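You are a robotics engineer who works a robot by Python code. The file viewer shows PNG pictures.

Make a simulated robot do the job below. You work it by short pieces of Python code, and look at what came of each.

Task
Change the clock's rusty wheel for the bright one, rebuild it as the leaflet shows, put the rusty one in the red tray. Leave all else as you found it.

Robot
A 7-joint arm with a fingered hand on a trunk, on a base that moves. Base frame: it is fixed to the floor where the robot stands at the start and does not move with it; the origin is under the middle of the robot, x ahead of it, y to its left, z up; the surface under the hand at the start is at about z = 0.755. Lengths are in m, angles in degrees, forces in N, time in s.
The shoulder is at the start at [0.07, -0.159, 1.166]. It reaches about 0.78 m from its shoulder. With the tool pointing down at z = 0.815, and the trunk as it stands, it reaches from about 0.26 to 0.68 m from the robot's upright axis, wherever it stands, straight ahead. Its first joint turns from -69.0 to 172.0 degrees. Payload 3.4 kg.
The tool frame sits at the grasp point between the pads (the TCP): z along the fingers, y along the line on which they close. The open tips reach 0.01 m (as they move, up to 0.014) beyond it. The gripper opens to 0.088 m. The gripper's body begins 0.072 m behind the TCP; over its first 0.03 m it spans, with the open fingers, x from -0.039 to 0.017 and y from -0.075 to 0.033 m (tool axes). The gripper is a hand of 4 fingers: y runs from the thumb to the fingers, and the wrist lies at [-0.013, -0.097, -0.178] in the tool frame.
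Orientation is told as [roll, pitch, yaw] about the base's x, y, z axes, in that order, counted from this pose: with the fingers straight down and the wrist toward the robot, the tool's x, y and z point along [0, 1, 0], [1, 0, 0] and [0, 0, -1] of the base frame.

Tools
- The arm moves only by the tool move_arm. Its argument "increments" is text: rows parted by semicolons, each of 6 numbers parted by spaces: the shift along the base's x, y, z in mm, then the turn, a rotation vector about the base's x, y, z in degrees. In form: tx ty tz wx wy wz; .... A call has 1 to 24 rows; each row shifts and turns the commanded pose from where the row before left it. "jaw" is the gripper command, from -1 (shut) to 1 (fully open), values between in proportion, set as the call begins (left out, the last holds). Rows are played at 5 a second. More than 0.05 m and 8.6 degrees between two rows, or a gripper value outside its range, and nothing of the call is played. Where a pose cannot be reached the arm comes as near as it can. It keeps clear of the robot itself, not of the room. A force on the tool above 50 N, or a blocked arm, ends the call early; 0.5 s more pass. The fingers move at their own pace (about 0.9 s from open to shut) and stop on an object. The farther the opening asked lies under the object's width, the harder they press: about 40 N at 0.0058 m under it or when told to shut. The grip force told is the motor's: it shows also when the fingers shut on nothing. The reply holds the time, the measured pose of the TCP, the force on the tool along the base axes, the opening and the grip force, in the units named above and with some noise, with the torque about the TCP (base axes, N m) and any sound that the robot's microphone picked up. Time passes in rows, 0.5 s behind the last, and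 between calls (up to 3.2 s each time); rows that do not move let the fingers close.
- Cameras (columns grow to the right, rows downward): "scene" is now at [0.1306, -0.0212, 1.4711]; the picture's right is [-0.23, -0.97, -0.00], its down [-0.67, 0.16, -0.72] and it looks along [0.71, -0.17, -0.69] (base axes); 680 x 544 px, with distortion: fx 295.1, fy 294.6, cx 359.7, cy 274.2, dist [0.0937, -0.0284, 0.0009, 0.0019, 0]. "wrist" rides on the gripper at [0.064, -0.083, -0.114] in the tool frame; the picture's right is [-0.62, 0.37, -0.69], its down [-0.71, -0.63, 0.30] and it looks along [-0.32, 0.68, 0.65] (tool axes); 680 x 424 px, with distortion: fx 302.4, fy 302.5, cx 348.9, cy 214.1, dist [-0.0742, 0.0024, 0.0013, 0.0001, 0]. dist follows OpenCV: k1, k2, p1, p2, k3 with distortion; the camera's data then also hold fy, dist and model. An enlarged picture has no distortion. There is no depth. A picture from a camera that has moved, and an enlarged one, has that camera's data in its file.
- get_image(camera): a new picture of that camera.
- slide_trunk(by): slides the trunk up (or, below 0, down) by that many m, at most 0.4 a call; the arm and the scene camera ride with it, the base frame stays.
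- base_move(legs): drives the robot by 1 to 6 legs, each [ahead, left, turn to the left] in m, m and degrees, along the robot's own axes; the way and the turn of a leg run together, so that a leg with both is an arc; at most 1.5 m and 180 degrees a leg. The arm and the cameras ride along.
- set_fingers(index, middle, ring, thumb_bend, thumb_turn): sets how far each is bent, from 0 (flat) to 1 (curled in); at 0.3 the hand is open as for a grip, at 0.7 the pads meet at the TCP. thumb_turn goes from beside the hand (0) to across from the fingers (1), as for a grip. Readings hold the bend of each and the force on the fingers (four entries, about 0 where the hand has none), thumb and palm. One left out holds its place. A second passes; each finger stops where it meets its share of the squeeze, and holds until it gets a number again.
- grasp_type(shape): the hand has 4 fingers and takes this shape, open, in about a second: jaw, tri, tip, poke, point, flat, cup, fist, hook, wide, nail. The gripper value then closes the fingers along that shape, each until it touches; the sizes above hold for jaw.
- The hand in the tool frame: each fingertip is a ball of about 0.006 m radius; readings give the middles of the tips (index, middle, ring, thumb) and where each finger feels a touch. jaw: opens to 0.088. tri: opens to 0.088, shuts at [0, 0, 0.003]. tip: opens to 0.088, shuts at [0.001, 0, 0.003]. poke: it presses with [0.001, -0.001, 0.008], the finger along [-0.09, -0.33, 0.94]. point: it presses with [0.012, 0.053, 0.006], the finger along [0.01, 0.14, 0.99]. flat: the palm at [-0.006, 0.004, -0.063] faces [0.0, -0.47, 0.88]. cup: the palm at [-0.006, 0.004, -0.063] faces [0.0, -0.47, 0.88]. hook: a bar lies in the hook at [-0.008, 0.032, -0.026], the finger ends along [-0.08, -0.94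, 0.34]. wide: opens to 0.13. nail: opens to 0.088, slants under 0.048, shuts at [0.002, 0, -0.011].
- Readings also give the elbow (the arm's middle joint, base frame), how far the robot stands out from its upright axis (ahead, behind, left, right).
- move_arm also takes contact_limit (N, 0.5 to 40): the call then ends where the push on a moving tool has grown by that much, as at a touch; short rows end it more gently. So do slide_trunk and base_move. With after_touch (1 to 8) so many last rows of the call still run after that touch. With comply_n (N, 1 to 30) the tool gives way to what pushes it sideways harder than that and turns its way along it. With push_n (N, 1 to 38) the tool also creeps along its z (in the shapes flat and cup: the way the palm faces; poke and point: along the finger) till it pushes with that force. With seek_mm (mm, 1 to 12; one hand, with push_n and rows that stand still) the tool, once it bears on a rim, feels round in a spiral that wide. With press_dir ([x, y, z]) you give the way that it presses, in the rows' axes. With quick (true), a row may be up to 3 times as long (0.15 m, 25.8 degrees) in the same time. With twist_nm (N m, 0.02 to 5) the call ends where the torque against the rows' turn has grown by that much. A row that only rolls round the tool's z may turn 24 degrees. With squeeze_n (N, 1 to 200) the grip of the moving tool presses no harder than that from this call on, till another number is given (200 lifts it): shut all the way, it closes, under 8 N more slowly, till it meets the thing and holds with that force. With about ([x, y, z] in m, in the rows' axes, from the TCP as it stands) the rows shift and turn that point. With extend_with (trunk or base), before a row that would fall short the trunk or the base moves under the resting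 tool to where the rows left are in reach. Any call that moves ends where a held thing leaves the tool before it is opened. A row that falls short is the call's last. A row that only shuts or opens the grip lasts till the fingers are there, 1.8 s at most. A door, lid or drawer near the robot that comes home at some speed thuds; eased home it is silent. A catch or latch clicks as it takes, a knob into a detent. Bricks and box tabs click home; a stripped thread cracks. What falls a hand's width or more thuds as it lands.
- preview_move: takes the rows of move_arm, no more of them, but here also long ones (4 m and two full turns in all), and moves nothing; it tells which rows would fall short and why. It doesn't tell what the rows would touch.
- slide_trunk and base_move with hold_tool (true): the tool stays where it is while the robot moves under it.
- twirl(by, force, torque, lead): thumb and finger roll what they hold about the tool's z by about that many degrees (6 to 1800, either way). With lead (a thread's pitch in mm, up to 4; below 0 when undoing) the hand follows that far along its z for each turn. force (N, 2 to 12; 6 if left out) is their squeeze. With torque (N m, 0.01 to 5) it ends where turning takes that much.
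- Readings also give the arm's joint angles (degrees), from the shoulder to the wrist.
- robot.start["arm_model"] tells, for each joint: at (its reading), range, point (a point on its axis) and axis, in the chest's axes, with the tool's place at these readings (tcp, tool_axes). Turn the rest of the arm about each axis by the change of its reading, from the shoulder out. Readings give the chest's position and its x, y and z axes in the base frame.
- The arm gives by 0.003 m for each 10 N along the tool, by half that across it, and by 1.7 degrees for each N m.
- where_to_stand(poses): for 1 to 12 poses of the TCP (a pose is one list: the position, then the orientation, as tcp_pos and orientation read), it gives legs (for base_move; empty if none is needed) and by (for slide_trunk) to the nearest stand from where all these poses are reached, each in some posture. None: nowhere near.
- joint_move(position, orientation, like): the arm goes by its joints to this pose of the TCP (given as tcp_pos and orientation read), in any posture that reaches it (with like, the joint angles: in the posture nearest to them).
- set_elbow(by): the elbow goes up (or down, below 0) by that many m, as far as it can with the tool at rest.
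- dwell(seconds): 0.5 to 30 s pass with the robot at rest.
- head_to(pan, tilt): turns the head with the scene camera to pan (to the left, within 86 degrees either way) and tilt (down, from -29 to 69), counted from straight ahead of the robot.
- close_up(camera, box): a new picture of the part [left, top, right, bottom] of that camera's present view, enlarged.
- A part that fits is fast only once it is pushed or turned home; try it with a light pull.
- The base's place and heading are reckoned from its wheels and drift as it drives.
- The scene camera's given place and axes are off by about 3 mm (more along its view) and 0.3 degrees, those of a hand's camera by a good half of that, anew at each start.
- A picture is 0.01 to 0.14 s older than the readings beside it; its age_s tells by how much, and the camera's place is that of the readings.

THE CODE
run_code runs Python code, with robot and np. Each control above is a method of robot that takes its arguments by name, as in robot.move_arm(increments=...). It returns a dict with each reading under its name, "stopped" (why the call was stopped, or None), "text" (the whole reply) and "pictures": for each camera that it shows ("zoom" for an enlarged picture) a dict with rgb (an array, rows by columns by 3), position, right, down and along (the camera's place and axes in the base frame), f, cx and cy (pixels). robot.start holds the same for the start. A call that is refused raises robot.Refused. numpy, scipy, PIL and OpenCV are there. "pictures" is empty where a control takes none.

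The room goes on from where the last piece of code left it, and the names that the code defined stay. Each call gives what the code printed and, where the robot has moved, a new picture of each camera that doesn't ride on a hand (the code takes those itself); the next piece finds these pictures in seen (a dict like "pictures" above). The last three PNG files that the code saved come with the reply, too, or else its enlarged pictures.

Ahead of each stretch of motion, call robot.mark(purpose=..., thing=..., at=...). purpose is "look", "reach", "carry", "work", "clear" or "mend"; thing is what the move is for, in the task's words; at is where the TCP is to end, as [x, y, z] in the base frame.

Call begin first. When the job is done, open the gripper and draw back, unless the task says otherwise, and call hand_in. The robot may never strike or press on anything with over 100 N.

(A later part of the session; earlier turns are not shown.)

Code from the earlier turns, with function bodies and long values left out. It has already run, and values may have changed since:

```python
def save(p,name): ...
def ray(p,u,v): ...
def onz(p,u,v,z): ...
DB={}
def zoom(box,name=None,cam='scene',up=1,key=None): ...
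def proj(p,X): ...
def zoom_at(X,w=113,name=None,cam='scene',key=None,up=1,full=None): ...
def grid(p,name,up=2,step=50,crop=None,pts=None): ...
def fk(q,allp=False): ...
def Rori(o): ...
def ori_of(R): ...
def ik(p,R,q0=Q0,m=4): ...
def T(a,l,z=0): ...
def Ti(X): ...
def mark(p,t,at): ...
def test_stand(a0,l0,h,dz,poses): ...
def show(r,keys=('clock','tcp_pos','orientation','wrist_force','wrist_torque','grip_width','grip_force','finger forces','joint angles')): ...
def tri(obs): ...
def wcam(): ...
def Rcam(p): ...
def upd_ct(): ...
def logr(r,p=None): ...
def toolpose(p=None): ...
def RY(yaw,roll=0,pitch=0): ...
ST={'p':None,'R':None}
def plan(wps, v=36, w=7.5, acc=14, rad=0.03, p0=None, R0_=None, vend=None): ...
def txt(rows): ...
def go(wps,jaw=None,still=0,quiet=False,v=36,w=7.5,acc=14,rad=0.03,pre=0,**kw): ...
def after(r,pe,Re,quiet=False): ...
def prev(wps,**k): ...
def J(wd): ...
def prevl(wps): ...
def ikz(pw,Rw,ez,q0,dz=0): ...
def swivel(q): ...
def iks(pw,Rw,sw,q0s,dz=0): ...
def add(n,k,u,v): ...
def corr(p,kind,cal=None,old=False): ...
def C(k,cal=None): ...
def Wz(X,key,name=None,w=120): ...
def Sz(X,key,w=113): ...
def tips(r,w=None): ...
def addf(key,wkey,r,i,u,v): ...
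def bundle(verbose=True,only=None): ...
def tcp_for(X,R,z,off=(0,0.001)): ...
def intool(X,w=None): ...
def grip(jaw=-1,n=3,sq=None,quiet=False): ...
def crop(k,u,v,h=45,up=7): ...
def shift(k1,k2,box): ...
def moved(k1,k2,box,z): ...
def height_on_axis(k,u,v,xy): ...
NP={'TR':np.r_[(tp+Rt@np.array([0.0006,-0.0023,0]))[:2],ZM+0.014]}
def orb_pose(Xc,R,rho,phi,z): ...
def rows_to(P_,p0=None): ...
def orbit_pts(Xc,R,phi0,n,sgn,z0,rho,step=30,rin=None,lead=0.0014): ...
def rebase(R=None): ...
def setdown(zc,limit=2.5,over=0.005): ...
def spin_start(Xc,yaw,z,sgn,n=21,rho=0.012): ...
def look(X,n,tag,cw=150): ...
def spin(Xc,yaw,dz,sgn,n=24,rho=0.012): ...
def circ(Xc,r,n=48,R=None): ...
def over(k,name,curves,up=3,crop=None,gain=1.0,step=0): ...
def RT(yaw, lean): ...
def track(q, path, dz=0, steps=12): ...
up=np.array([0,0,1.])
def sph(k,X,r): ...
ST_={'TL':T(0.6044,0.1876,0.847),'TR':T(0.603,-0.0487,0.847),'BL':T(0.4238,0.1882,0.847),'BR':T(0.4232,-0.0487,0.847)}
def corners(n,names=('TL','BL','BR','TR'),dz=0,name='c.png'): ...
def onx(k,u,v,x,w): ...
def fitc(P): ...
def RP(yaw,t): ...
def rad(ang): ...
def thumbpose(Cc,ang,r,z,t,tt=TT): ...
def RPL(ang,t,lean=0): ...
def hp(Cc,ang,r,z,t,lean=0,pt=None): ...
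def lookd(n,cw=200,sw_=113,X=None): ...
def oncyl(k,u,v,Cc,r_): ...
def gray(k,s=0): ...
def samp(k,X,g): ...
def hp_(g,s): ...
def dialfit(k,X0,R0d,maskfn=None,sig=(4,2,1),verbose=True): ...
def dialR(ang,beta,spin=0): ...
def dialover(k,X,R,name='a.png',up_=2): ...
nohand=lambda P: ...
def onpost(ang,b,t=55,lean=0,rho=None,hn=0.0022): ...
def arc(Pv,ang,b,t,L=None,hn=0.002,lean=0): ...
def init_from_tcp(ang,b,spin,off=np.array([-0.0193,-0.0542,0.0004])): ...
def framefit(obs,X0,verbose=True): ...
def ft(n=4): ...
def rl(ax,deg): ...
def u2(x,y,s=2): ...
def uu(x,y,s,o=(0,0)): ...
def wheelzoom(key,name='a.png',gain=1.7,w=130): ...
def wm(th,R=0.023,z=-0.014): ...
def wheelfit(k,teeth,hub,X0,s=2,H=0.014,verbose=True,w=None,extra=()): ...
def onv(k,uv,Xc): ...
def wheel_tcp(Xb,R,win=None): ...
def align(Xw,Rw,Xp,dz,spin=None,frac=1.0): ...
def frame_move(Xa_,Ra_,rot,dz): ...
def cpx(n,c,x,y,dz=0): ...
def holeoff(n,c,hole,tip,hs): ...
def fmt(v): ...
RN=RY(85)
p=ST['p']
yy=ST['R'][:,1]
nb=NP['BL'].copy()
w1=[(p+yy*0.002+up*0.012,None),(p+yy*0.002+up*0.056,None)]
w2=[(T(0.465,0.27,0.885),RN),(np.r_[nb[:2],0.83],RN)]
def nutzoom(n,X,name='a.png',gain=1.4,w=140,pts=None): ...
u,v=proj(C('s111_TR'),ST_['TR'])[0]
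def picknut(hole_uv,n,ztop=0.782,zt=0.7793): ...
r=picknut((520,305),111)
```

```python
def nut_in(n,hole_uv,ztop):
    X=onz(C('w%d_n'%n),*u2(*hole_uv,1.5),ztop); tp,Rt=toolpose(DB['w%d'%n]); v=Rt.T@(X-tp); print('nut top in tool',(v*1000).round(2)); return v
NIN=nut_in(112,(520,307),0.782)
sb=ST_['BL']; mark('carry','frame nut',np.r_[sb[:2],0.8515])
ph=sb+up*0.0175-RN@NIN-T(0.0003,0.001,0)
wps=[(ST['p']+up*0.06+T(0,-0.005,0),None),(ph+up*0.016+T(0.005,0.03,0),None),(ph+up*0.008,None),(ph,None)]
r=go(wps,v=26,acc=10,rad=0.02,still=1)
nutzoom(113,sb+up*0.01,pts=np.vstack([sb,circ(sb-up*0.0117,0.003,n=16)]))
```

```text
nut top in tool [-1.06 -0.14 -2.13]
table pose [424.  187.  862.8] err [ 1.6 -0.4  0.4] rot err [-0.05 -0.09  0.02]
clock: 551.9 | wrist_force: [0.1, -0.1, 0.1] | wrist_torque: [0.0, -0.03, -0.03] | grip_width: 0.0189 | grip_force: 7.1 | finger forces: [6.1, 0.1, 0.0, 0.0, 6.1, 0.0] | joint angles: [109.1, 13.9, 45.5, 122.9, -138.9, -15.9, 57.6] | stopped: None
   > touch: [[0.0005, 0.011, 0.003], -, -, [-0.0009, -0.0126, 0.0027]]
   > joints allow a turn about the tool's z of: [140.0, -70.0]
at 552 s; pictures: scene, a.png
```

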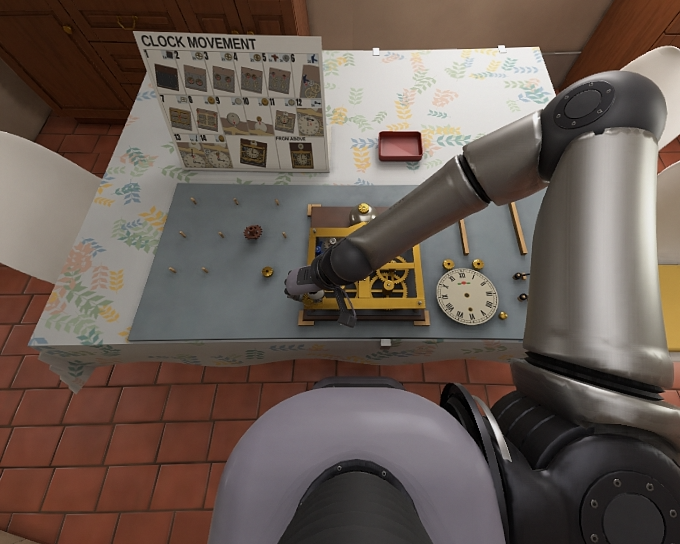

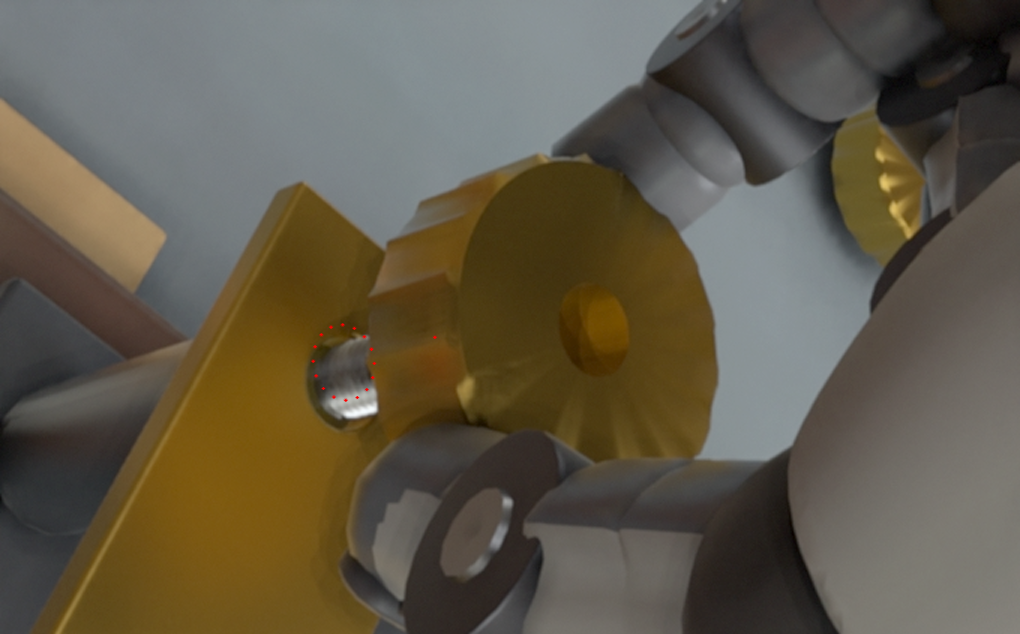

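```python
holeoff(110,'BL',(270,740),(240,692),(-11.7,)); holeoff(110,'BR',(723,727),(739,691),(-11.7,)); holeoff(110,'TL',(253,273),(242,202),(-11.7,))
tp,Rt=toolpose(ST['w']); Xn=onz(C('w113_n'),*u2(594,329,1.5),tp[2]+0.0021); print('nut',(Ti(Xn)*1000).round(1))
Xh=onz(C('w113_n'),*u2(349,377,1.5),0.8353); print('hole',(Ti(Xh)*1000).round(1))
Xs=onz(C('w113_n'),*u2(345,381,1.5),0.8353); print('stud',(Ti(Xs)*1000).round(1))
over('w113_n','a.png',[circ(Xh,0.004,n=24),circ(Xs+up*0.003,0.003,n=16),circ(Xn,0.0125),circ(Xn-up*0.014,0.0125)],up=4,gain=1.5,crop=(160,130,480,330))
```

```text
BL tip-ST [ 0.2 -0.8  0. ] [(-11.7, [-0.5, -0.9])]
BR tip-ST [0.3 0.2 0. ] [(-11.7, [0.6, -0.8])]
TL tip-ST [-0.4 -1.   0. ] [(-11.7, [-0.7, 0.5])]
nut [425.3 186.1 864.9]
hole [424.8 187.5 835.3]
stud [424.7 187.  835.3]
at 552 s; pictures: a.png
```

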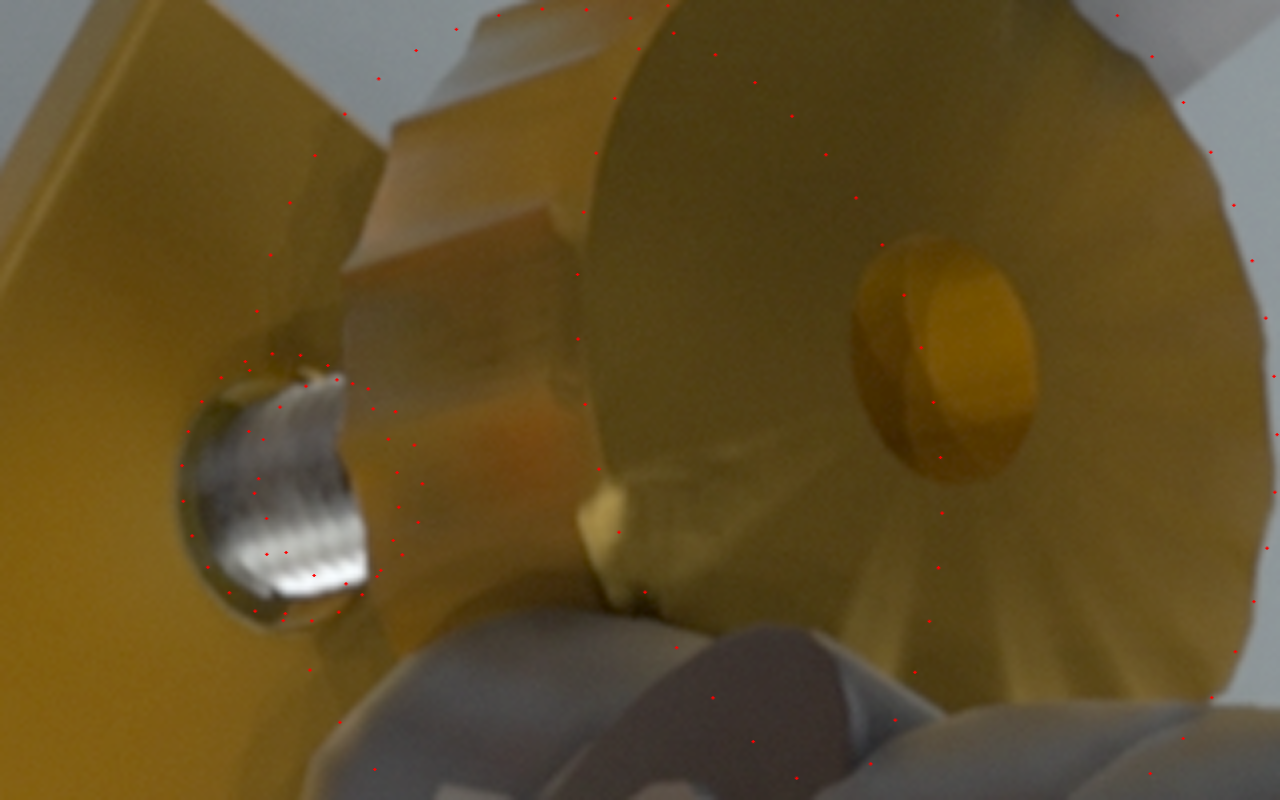

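```python
p=ST['p']+T(-0.0001,0.0016,0)
r=go([(p-up*0.001,None),(p-up*0.0145,None)],v=2.2,acc=1.5,still=1,contact_limit=3,rad=0.0007); print(r.get('touch'))
nutzoom(114,sb+up*0.004)
```

```text
table pose [423.  188.8 850.1] err [ 0.6 -0.3  2.2] rot err [-0.05 -0.12  0.06]
clock: 554.2 | wrist_force: [-0.3, 1.9, -0.2] | wrist_torque: [0.01, -0.01, 0.0] | grip_width: 0.0189 | grip_force: 6.3 | finger forces: [7.1, 0.0, 0.1, 0.0, 5.6, 0.0] | joint angles: [106.3, 14.0, 45.8, 121.6, -140.2, -16.8, 57.0] | stopped: stopped in row 9: the force on the tool changed by as much as was asked; the commanded pose now lies on the row's line, as far along as the tool got
   > touch: [[0.0001, 0.0105, 0.0024], -, -, [-0.0009, -0.013, 0.002]]
   > joints allow a turn about the tool's z of: [140.0, -70.0]
   > stopped in row 9: the force on the tool changed by as much as was asked; the commanded pose now lies on the row's line, as far along as the tool got
[[0.0001, 0.0105, 0.0024], None, None, [-0.0009, -0.013, 0.002]]
at 554 s; pictures: scene, a.png
```

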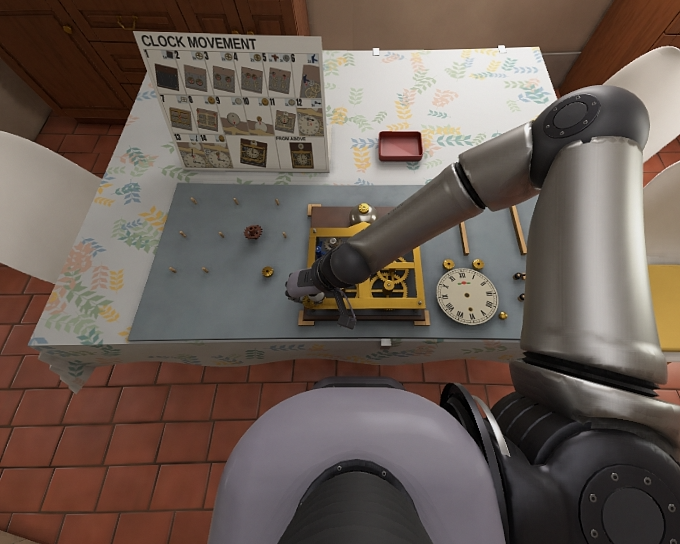

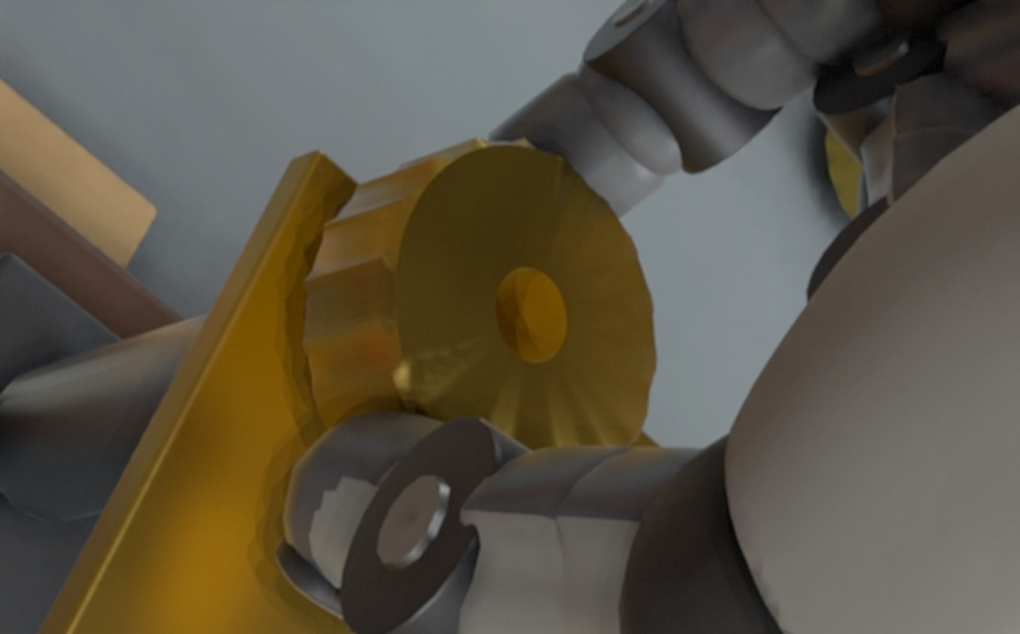

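```python
tp,Rt=toolpose(ST['w']); XN=onz(C('w114_n'),*u2(532,314,1.5),tp[2]+0.0025); print((Ti(XN)*1000).round(1))
mark('work','frame nut',np.r_[sb[:2],0.847])
Q=rl(up,-25); R2=Q@ST['R']; p2=XN+Q@(tp-XN)+(ST['p']-tp)+T(0,0.0005,-0.0004)
r=go([(p2,R2)],v=36,w=7.5,acc=36,still=0)
YN=60
r=grip(J(0.072),2); 
nutzoom(115,XN,pts=np.vstack([circ(XN,0.0125)]))
```

```text
[423.9 187.9 852.6]
table pose [423.5 190.1 851. ] err [0.  0.5 1.3] rot err [ 0.03 -0.28  0.09]
clock: 555.7 | wrist_force: [-0.6, -0.1, 1.2] | wrist_torque: [-0.01, -0.01, 0.02] | grip_width: 0.0183 | grip_force: 6.8 | finger forces: [5.6, 0.1, 0.0, 0.0, 6.7, 0.0] | joint angles: [92.8, 20.4, 57.1, 127.5, -149.4, -45.9, 75.1] | stopped: None
   > touch: [[-0.0007, 0.0097, 0.0029], -, -, [-0.0012, -0.0138, 0.0024]]
   > joints allow a turn about the tool's z of: [120.0, -90.0]
table pose [423.5 190.4 850.6] err [0.1 0.8 0.9] rot err [ 0.   -0.29  0.06]
clock: 557.8 | wrist_force: [0.5, 0.4, 0.5] | wrist_torque: [0.02, 0.0, 0.0] | grip_width: 0.0746 | grip_force: 0.2 | finger forces: [0.0, 0.0, 0.0, 0.0, 0.0, 0.0] | joint angles: [92.7, 20.3, 57.1, 127.4, -149.5, -46.0, 75.1] | stopped: None
   > mean force: [-0.27, -0.03, 0.18]
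   > joints allow a turn about the tool's z of: [120.0, -90.0]
   tips [[-0.0004, 0.0422, 0.0035], [-0.0066, -0.0046, -0.0406], [-0.0211, -0.0061, -0.0455], [0.0001, -0.0428, 0.0028]]
at 558 s; pictures: scene, a.png
```

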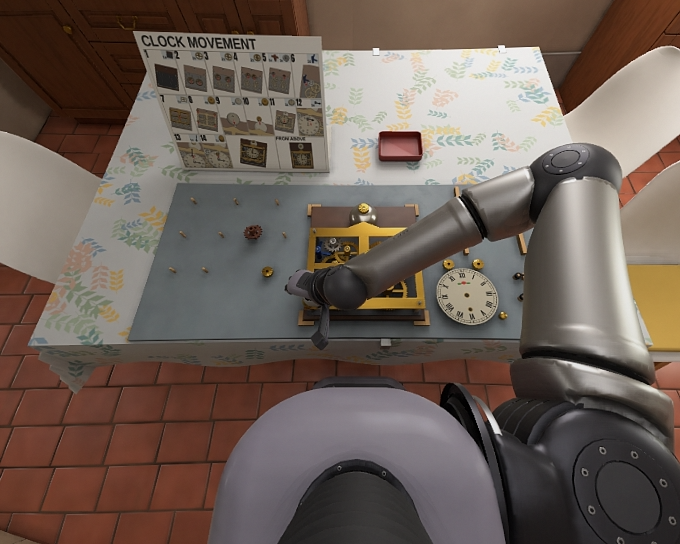

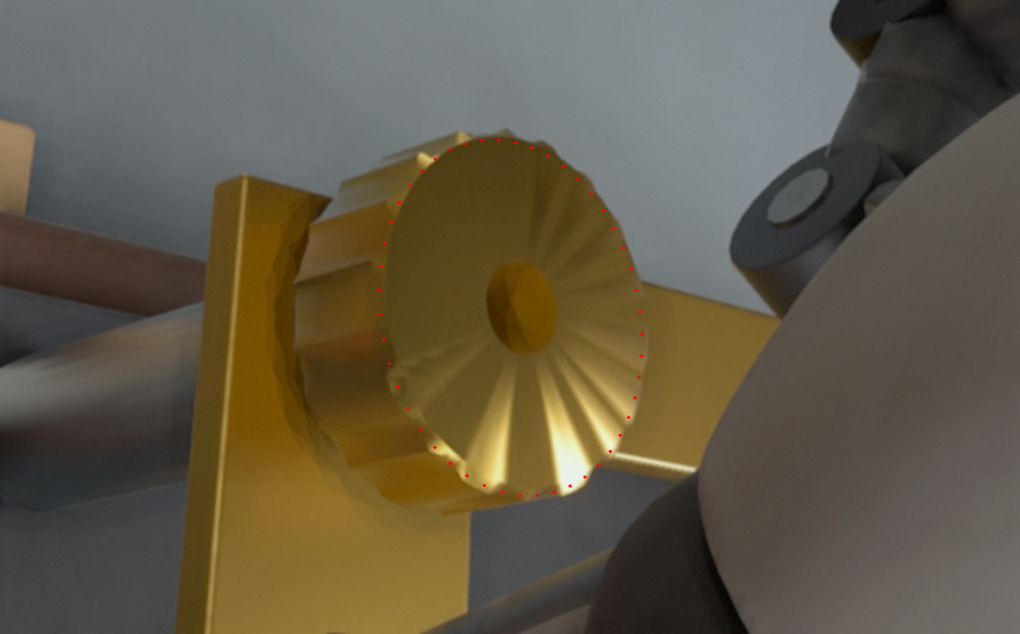

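```python
XN=T(0.4241,0.1881,0.8526)
r=spin_start(XN,YN,0.8505,-1)
r=spin(XN,YN,-0.0005,-1)
def nutstate(n,Xc,name='a.png'):
    nutzoom(n,np.r_[Xc[:2],0.850],name=name,pts=np.array([np.r_[Xc[:2],z] for z in (0.849,0.851,0.853)]))
nutstate(116,XN)
```

```text
table pose [407.7 160.7 847.5] err [-1.3 -0.5 -2. ] rot err [-0.08 -0.24  0.26]
clock: 563.2 | wrist_force: [0.0, 1.7, -1.4] | wrist_torque: [-0.02, 0.03, 0.08] | grip_width: 0.0713 | grip_force: 0.1 | finger forces: [2.5, 0.0, 0.0, 0.0, 0.1, 0.0] | joint angles: [91.9, 26.8, 55.3, 133.5, -153.5, -47.2, 74.3] | stopped: None
   > touch: [[-0.0018, 0.0442, -0.0024], -, -, -]
   > joints allow a turn about the tool's z of: [110.0, -100.0]
table pose [408.  162.2 847.7] err [-0.9  0.9 -1.3] rot err [-0.09 -0.22  0.2 ]
clock: 568.7 | wrist_force: [0.2, 1.5, -0.3] | wrist_torque: [0.0, -0.03, 0.04] | grip_width: 0.0731 | grip_force: 0.0 | finger forces: [1.9, 0.1, 0.0, 0.1, 0.0, 0.1] | joint angles: [91.3, 26.7, 55.2, 132.9, -154.1, -47.2, 74.4] | stopped: None
   > touch: [[-0.0006, 0.0427, -0.0008], -, -, -]
   > joints allow a turn about the tool's z of: [110.0, -100.0]
at 569 s; pictures: scene, a.png
```

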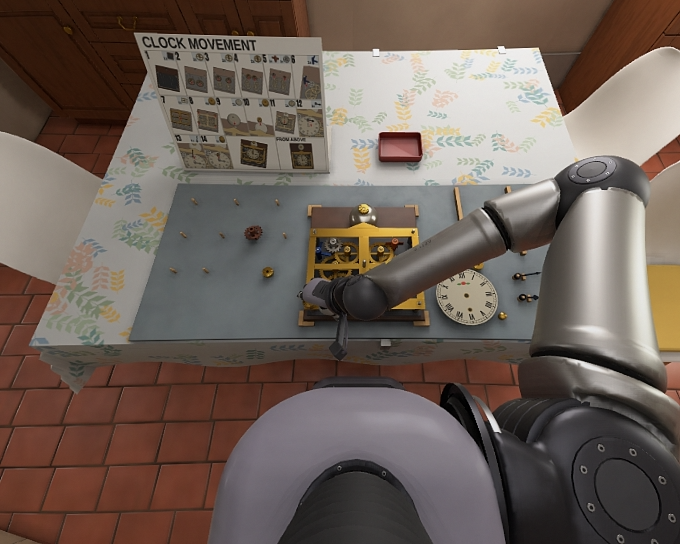

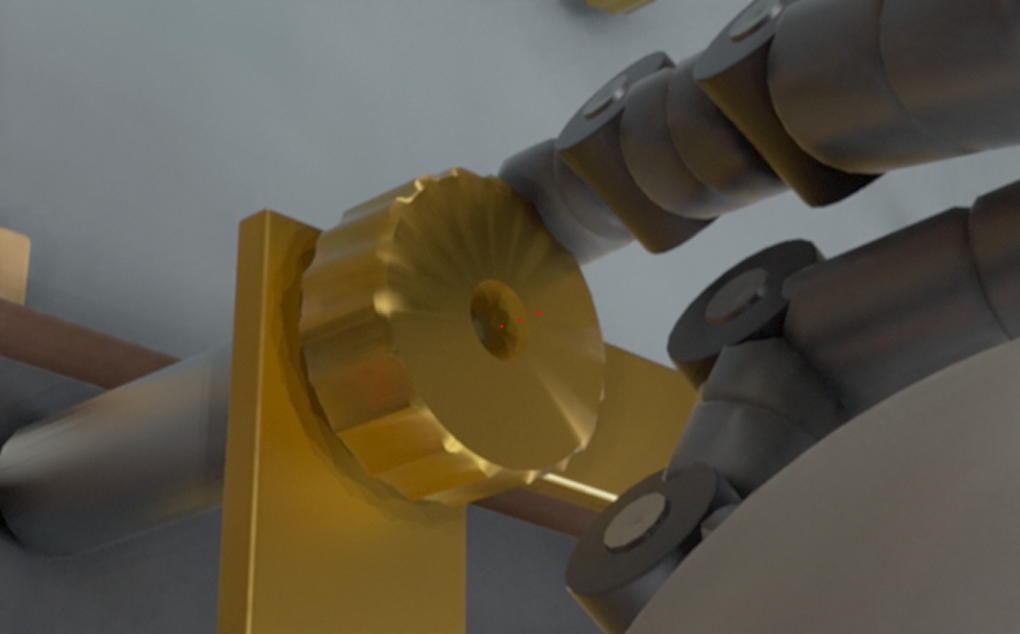

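```python
def nuth(k,hole,corner,off):
    c=onz(C(k),*u2(*corner,1.5),0.8353); ax=c+T(off[0],off[1],0)/1000; X=onv(k,u2(*hole,1.5),ax); print(k,'axis',(Ti(ax)*1000).round(1),'nut top',(Ti(X)*1000).round(2)); return X
nuth('w115_n',(521,307),(244,176),(12.3,-9.8)); nuth('w116_n',(497,320),(266,211),(12.3,-9.8));
```

```text
w115_n axis [424.  189.1 835.3] nut top [424.3  188.39 852.6 ]
w116_n axis [422.7 188.4 835.3] nut top [422.87 188.02 849.76]
at 569 s; pictures: none, as the robot has not moved
```

```python
r=spin(XN,YN,0.0003,-1)
nutstate(117,XN,'a.png')
r=spin(XN,YN,0.0,-1,n=12)
nutstate(118,XN,'b.png')
```

```text
table pose [408.4 162.1 847.7] err [-0.6  0.8 -1.6] rot err [-0.12 -0.23  0.15]
clock: 574.1 | wrist_force: [0.8, 1.5, -0.4] | wrist_torque: [-0.06, 0.05, 0.0] | grip_width: 0.0722 | grip_force: 0.1 | finger forces: [1.5, 0.0, 0.0, 0.0, 0.1, 0.0] | joint angles: [90.6, 27.1, 55.8, 132.9, -153.8, -47.6, 73.5] | stopped: None
   > touch: [[-0.0001, 0.042, 0.0004], -, -, -]
   > joints allow a turn about the tool's z of: [110.0, -100.0]
table pose [393.4 157.7 849.1] err [-15.6  -3.6  -0.2] rot err [0.09 0.59 1.48]
clock: 577.2 | wrist_force: [-21.7, -5.6, 0.3] | wrist_torque: [0.0, 0.11, 0.53] | grip_width: 0.068 | grip_force: 0.0 | finger forces: [22.5, 0.0, 0.0, 0.0, 0.0, 0.1] | joint angles: [92.3, 26.9, 55.0, 134.5, -152.7, -46.7, 73.9] | stopped: None
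   > touch: [[0.0015, 0.0371, 0.0046], -, -, -]
   > joints allow a turn about the tool's z of: [110.0, -100.0]
at 577 s; pictures: scene, a.png, b.png
```

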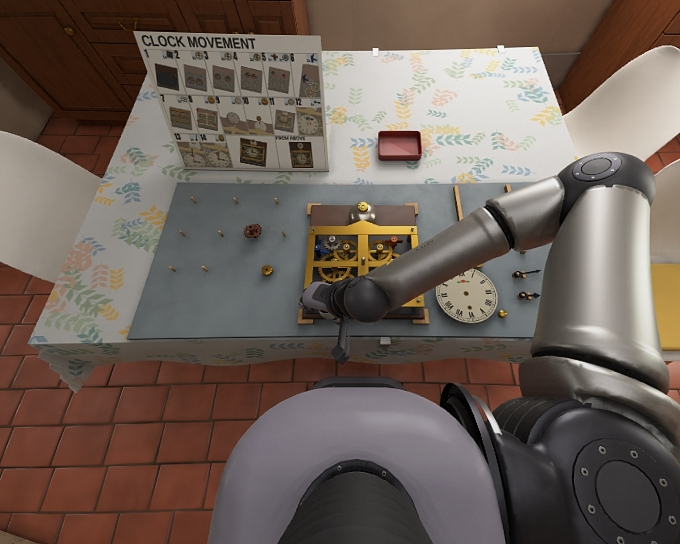

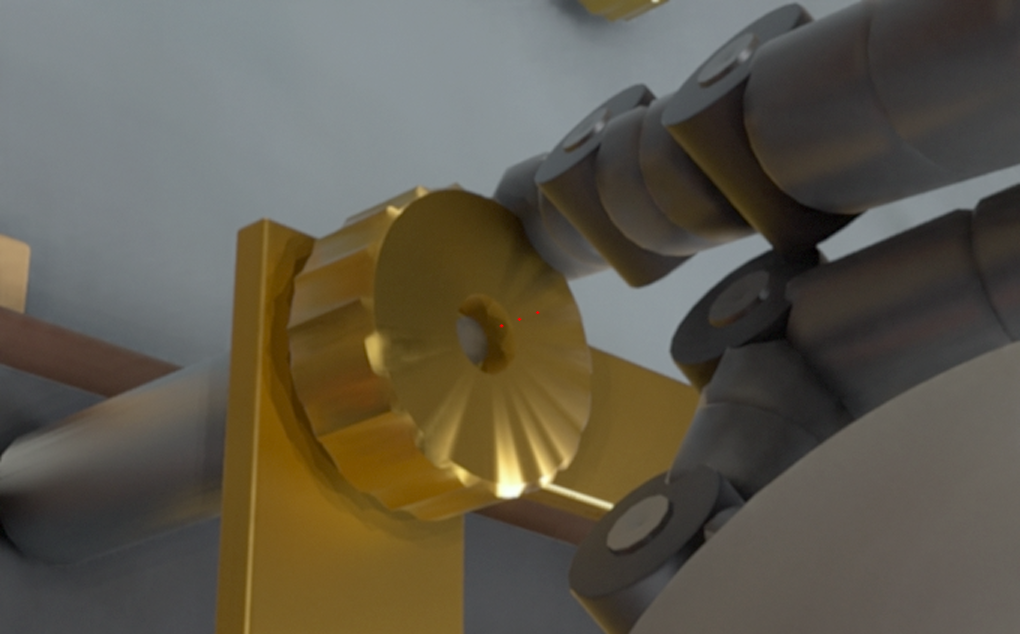

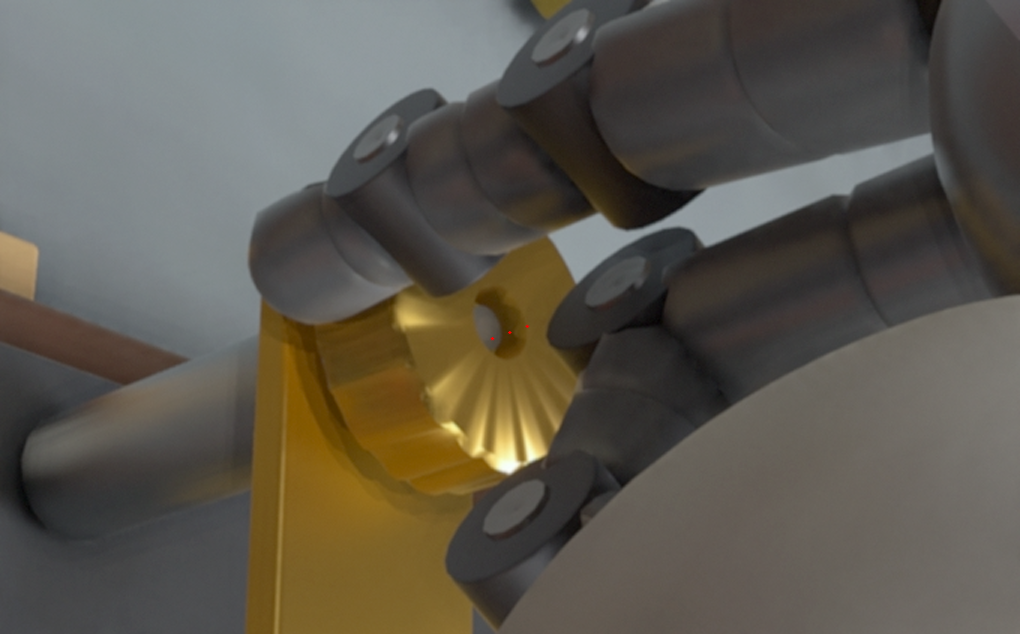

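```python
mark('mend','frame nut',ST['p']+T(-0.022,0.002,0))
r=go([(ST['p']+T(-0.022,0.002,0.001),None)],v=10,acc=8,still=1); print(r.get('touch'),r['fingertips'])
nutstate(119,XN,'a.png')
corners(119,name='c.png')
```

```text
table pose [385.9 163.9 850.3] err [-1.   0.7  0. ] rot err [ 0.02 -0.28  0.11]
clock: 579.1 | wrist_force: [0.9, 0.2, 0.4] | wrist_torque: [0.0, 0.01, -0.01] | grip_width: 0.0716 | grip_force: 0.1 | finger forces: [0.0, 0.0, 0.0, 0.1, 0.1, 0.0] | joint angles: [90.2, 25.8, 56.0, 136.8, -155.5, -52.0, 76.7] | stopped: None
   > joints allow a turn about the tool's z of: [110.0, -100.0]
None [[0.0002, 0.0411, 0.0025], [-0.0066, -0.0046, -0.0406], [-0.0211, -0.0061, -0.0455], [-0.0001, -0.0437, 0.0029]]
at 579 s; pictures: scene, a.png, c.png
```

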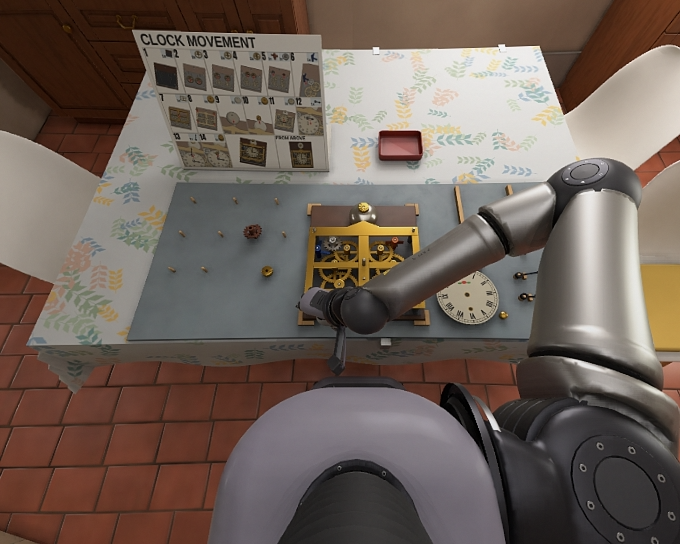

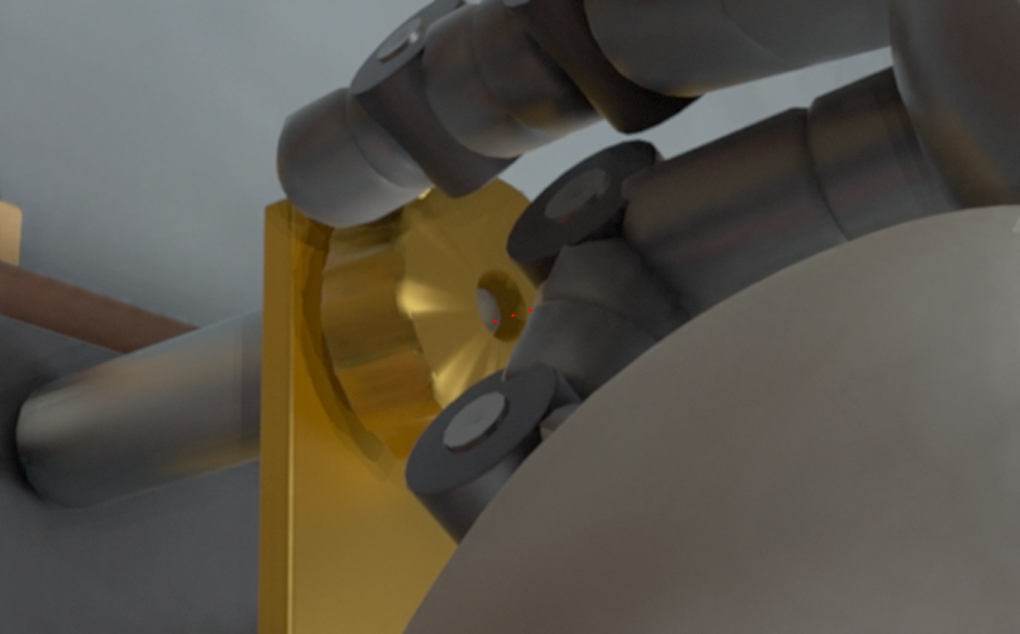

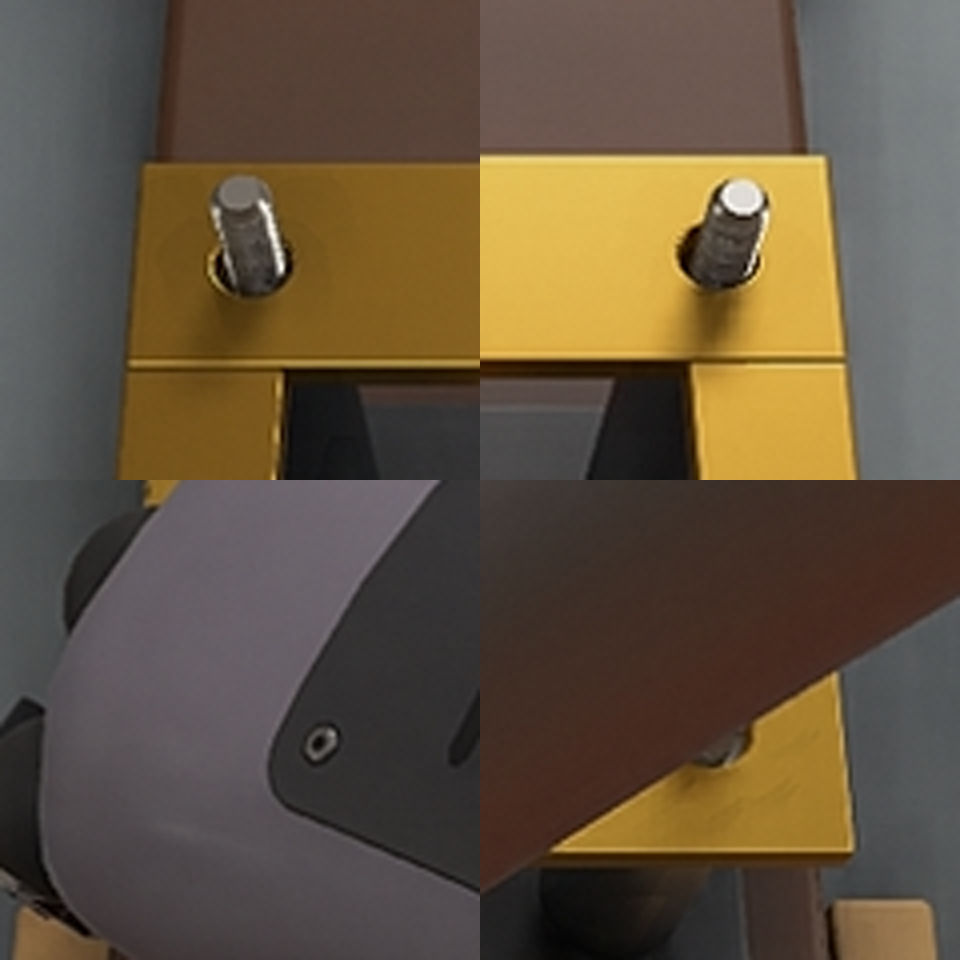

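```python
nuth('w117_n',(484,334),(265,219),(12.3,-9.8)); nuth('w119_n',(501,305),(289,200),(12.3,-9.8));
grid(DB['w28_bl'],'a.png',up=1.5,step=0)
X,e=tri([(C('w115_n'),*u2(244,176,1.5)),(C('w117_n'),*u2(265,219,1.5))]); print((Ti(X)*1000).round(1),e)
nuth('w28_bl',(507,311),(366,175),(11.8,-10.7)); nuth('w30_bl',(547,305),(360,184),(11.8,-10.7));
```

```text
w117_n axis [422.6 187.6 835.3] nut top [422.83 187.17 848.33]
w119_n axis [424.4 190.2 835.3] nut top [424.68 189.62 849.27]
[416.8 201.9 827.5] [np.float64(0.22), np.float64(0.22)]
w28_bl axis [423.1 188.2 835.3] nut top [423.26 188.09 848.6 ]
w30_bl axis [422.6 188.6 835.3] nut top [423.39 188.12 853.18]
at 579 s; pictures: a.png
```

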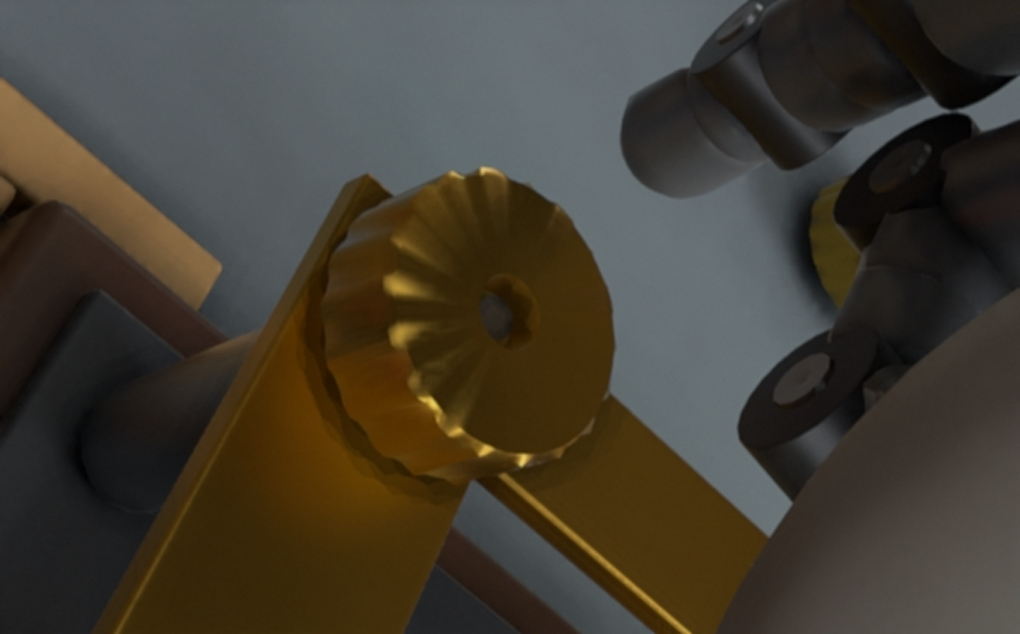

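```python
nb=NP['TL'].copy(); RN=RY(85)
mark('reach','frame nut',np.r_[nb[:2],0.779])
wps=[(ST['p']+up*0.03+T(-0.003,0,0),None),(T(0.49,0.285,0.868),RN),(np.r_[nb[:2],0.82],RN),(np.r_[nb[:2],0.797]-T(0.0003,0.001,0),RN)]
print(prevl(wps+[(np.r_[nb[:2],0.779],RN)]))
r=go(wps[:1],v=20,acc=12,quiet=True)
r=go(wps[1:],v=36,acc=14,rad=0.025,jaw=J(0.042),still=1)
nutzoom(120,nb,pts=np.vstack([circ(nb,0.0125),nb,tips(r)]))
```

```text
every row is in reach
table pose [522.8 305.6 795.7] err [-0.3  0.4 -1.3] rot err [-0.05 -0.02 -0.07]
clock: 583.5 | wrist_force: [-0.8, -0.3, -0.3] | wrist_torque: [0.04, 0.0, 0.02] | grip_width: 0.0412 | grip_force: 0.0 | finger forces: [0.0, 0.0, 0.0, 0.1, 0.1, 0.0] | joint angles: [84.3, -4.0, 57.8, 75.0, -78.6, -21.2, -12.2] | stopped: None
   > joints allow a turn about the tool's z of: [0.0, 0.0]
at 584 s; pictures: scene, a.png
```

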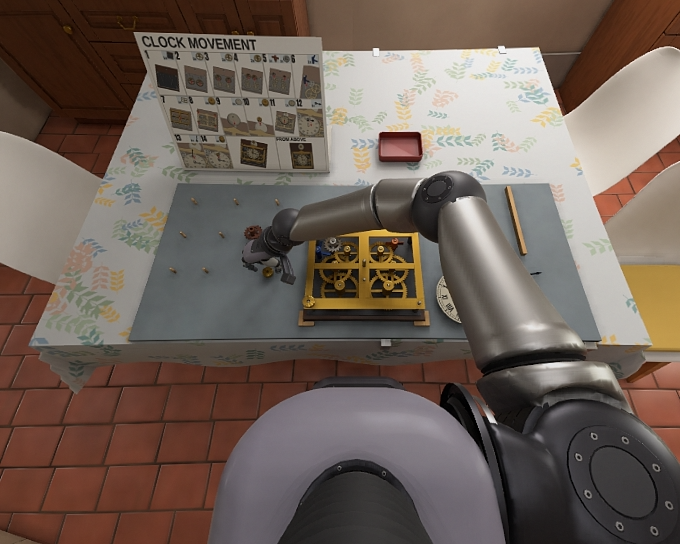

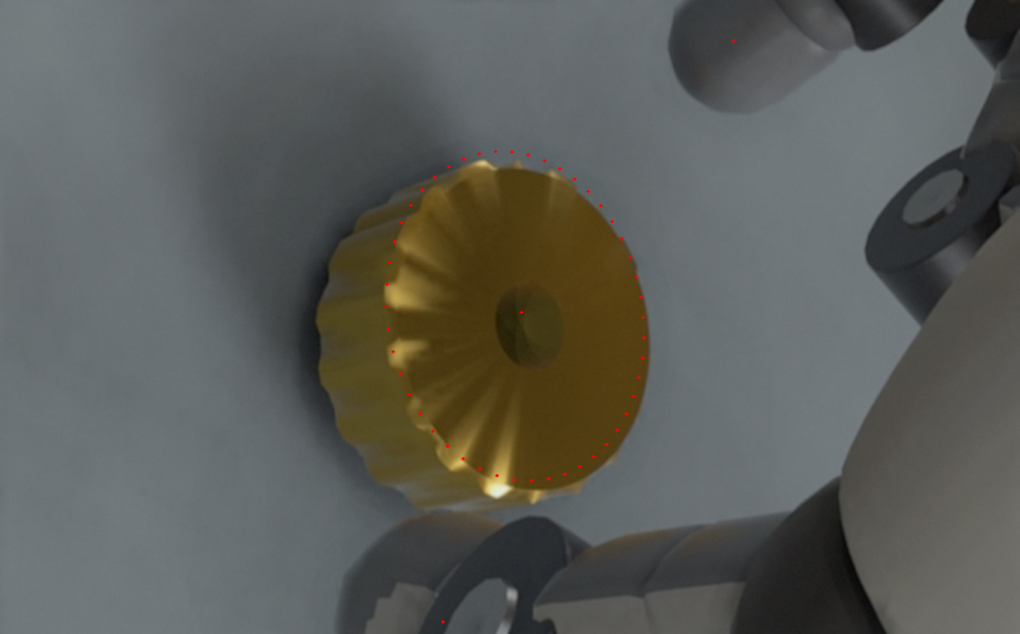

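```python
r=picknut((530,327),120)
nutzoom(121,nb,name='b.png')
NIN=np.array([-0.0007,-0.0002,0.782-toolpose(ST['w'])[0][2]]); NIN[2]*=-1; print(NIN)
sb=ST_['TL']+T(0.0004,0,0); mark('carry','frame nut',np.r_[sb[:2],0.851])
ph=sb+up*0.018-RN@NIN-T(0.0005,0.0003,0)
wps=[(ST['p']+up*0.06+T(0.003,-0.003,0),None),(ph+up*0.016+T(-0.018,0.028,0),None),(ph+up*0.008,None),(ph,None)]
t=prevl(wps+[(ph-up*0.013,None),(ph-up*0.013,RY(60))]); print(t)
if t.startswith('every'):
    r=go(wps,v=26,acc=10,rad=0.02,still=1)
    nutzoom(122,sb+up*0.01,pts=np.vstack([sb,circ(sb-up*0.0117,0.003,n=16)]))
```

```text
nut [524.7 305.7 782. ] move [  1.5   0.1 -16.4]
None [0.3, -0.5, 0.5]
table pose [523.5 304.  780.1] err [-1.1 -1.3 -0.6] rot err [-0.03  0.06 -0.1 ]
clock: 587.2 | wrist_force: [0.3, -1.0, 0.4] | wrist_torque: [-0.01, 0.0, 0.0] | grip_width: 0.0192 | grip_force: 6.9 | finger forces: [6.9, 0.0, 0.0, 0.0, 7.0, 0.0] | joint angles: [81.6, -4.6, 57.5, 72.2, -78.0, -20.7, -14.8] | stopped: None
   > mean force: [-0.25, 0.06, 0.13]
   > touch: [[0.0013, 0.0111, 0.0026], -, -, [0.0004, -0.013, 0.0019]]
   > joints allow a turn about the tool's z of: [0.0, 0.0]
   tips [[0.0013, 0.0142, 0.0036], [-0.0071, -0.003, -0.0473], [-0.0214, -0.0066, -0.0525], [0.0003, -0.0175, 0.0019]]
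[-0.0007     -0.0002     -0.00192596]
every row is in reach
table pose [602.9 186.5 862.5] err [-0.7 -1.1 -0.6] rot err [ 0.14  0.05 -0.07]
clock: 590.1 | wrist_force: [-0.3, 0.5, -0.5] | wrist_torque: [0.02, 0.0, 0.01] | grip_width: 0.0192 | grip_force: 6.9 | finger forces: [6.9, 0.0, 0.0, 0.1, 6.8, 0.0] | joint angles: [86.3, 18.2, 70.5, 79.5, -66.4, -36.6, -37.9] | stopped: None
   > touch: [[0.0007, 0.0112, 0.0024], -, -, [-0.0005, -0.0122, 0.002]]
   > joints allow a turn about the tool's z of: [10.0, -60.0]
at 590 s; pictures: scene, b.png, a.png
```

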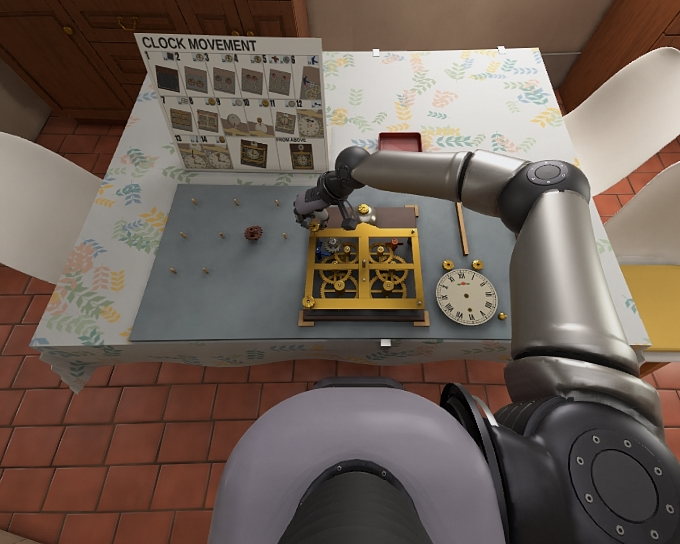

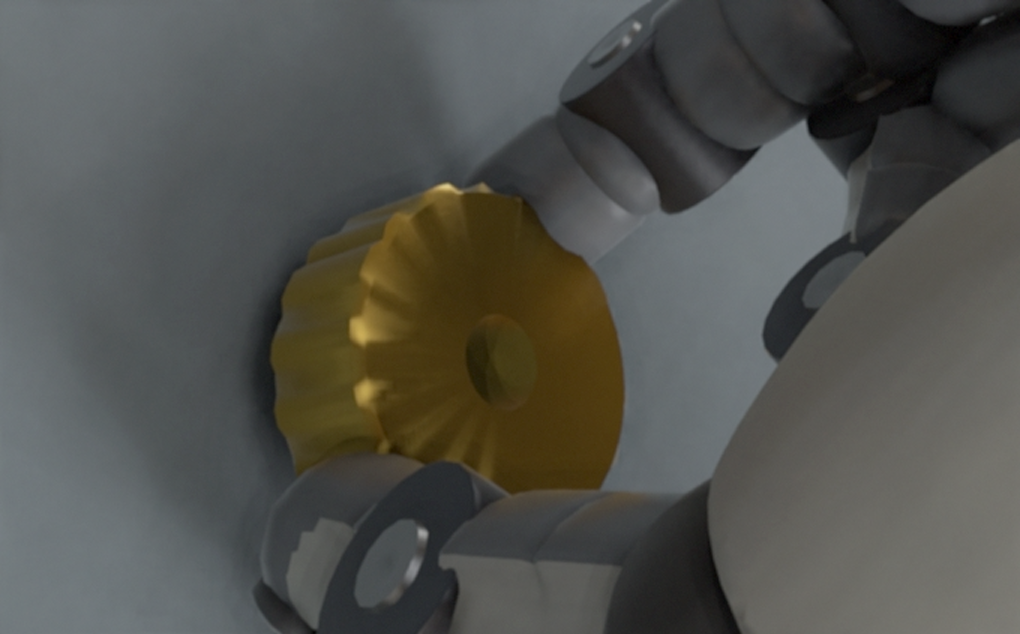

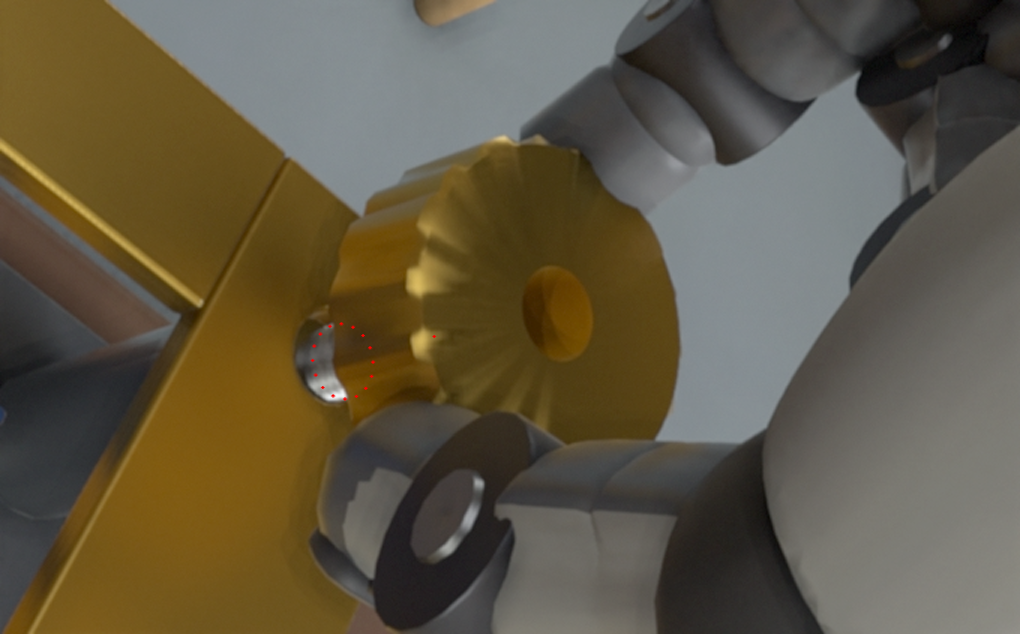

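```python
NIN=nut_in(121,(501,362),0.782)
def nutoff(n,nut_uv,hole_uv,soff,NIN):
    k='w%d_n'%n; tp,Rt=toolpose(DB['w%d'%n]); Xn=onz(C(k),*u2(*nut_uv,1.5),tp[2]-NIN[2]); Xh=onz(C(k),*u2(*hole_uv,1.5),0.8353); Xs=Xh+T(soff[0],soff[1],0)/1000
    d=Xs-Xn; d[2]=0; print('nut',(Ti(Xn)*1000).round(1),'hole',(Ti(Xh)*1000).round(1),'stud',(Ti(Xs)*1000).round(1),'move',(Ti(d)*1000).round(1))
    u,v=u2(*hole_uv,1.5).astype(int)
    over(k,'a.png',[circ(Xh,0.004,n=24),circ(Xs+up*0.001,0.003,n=16),circ(Xn,0.0033,n=24),circ(Xn-up*0.011,0.0125)],up=4,gain=1.5,crop=(u-70,v-110,u+230,v+70)); return d,Xs
d,Xs=nutoff(122,(558,313),(333,357),(0.7,-0.5),NIN)
Sz(sb,'s122_n'); u,v=proj(C('s122_n'),sb)[0]; grid(DB['s122_n'],'b.png',up=5,step=0,crop=(int(u)-80,int(v)-90,int(u)+80,int(v)+60))
```

```text
nut top in tool [-0.36 -1.68 -1.92]
nut [603.2 184.9 864.4] hole [603.9 187.3 835.3] stud [604.6 186.8 835.3] move [1.3 2.  0. ]
at 590 s; pictures: a.png, b.png
```

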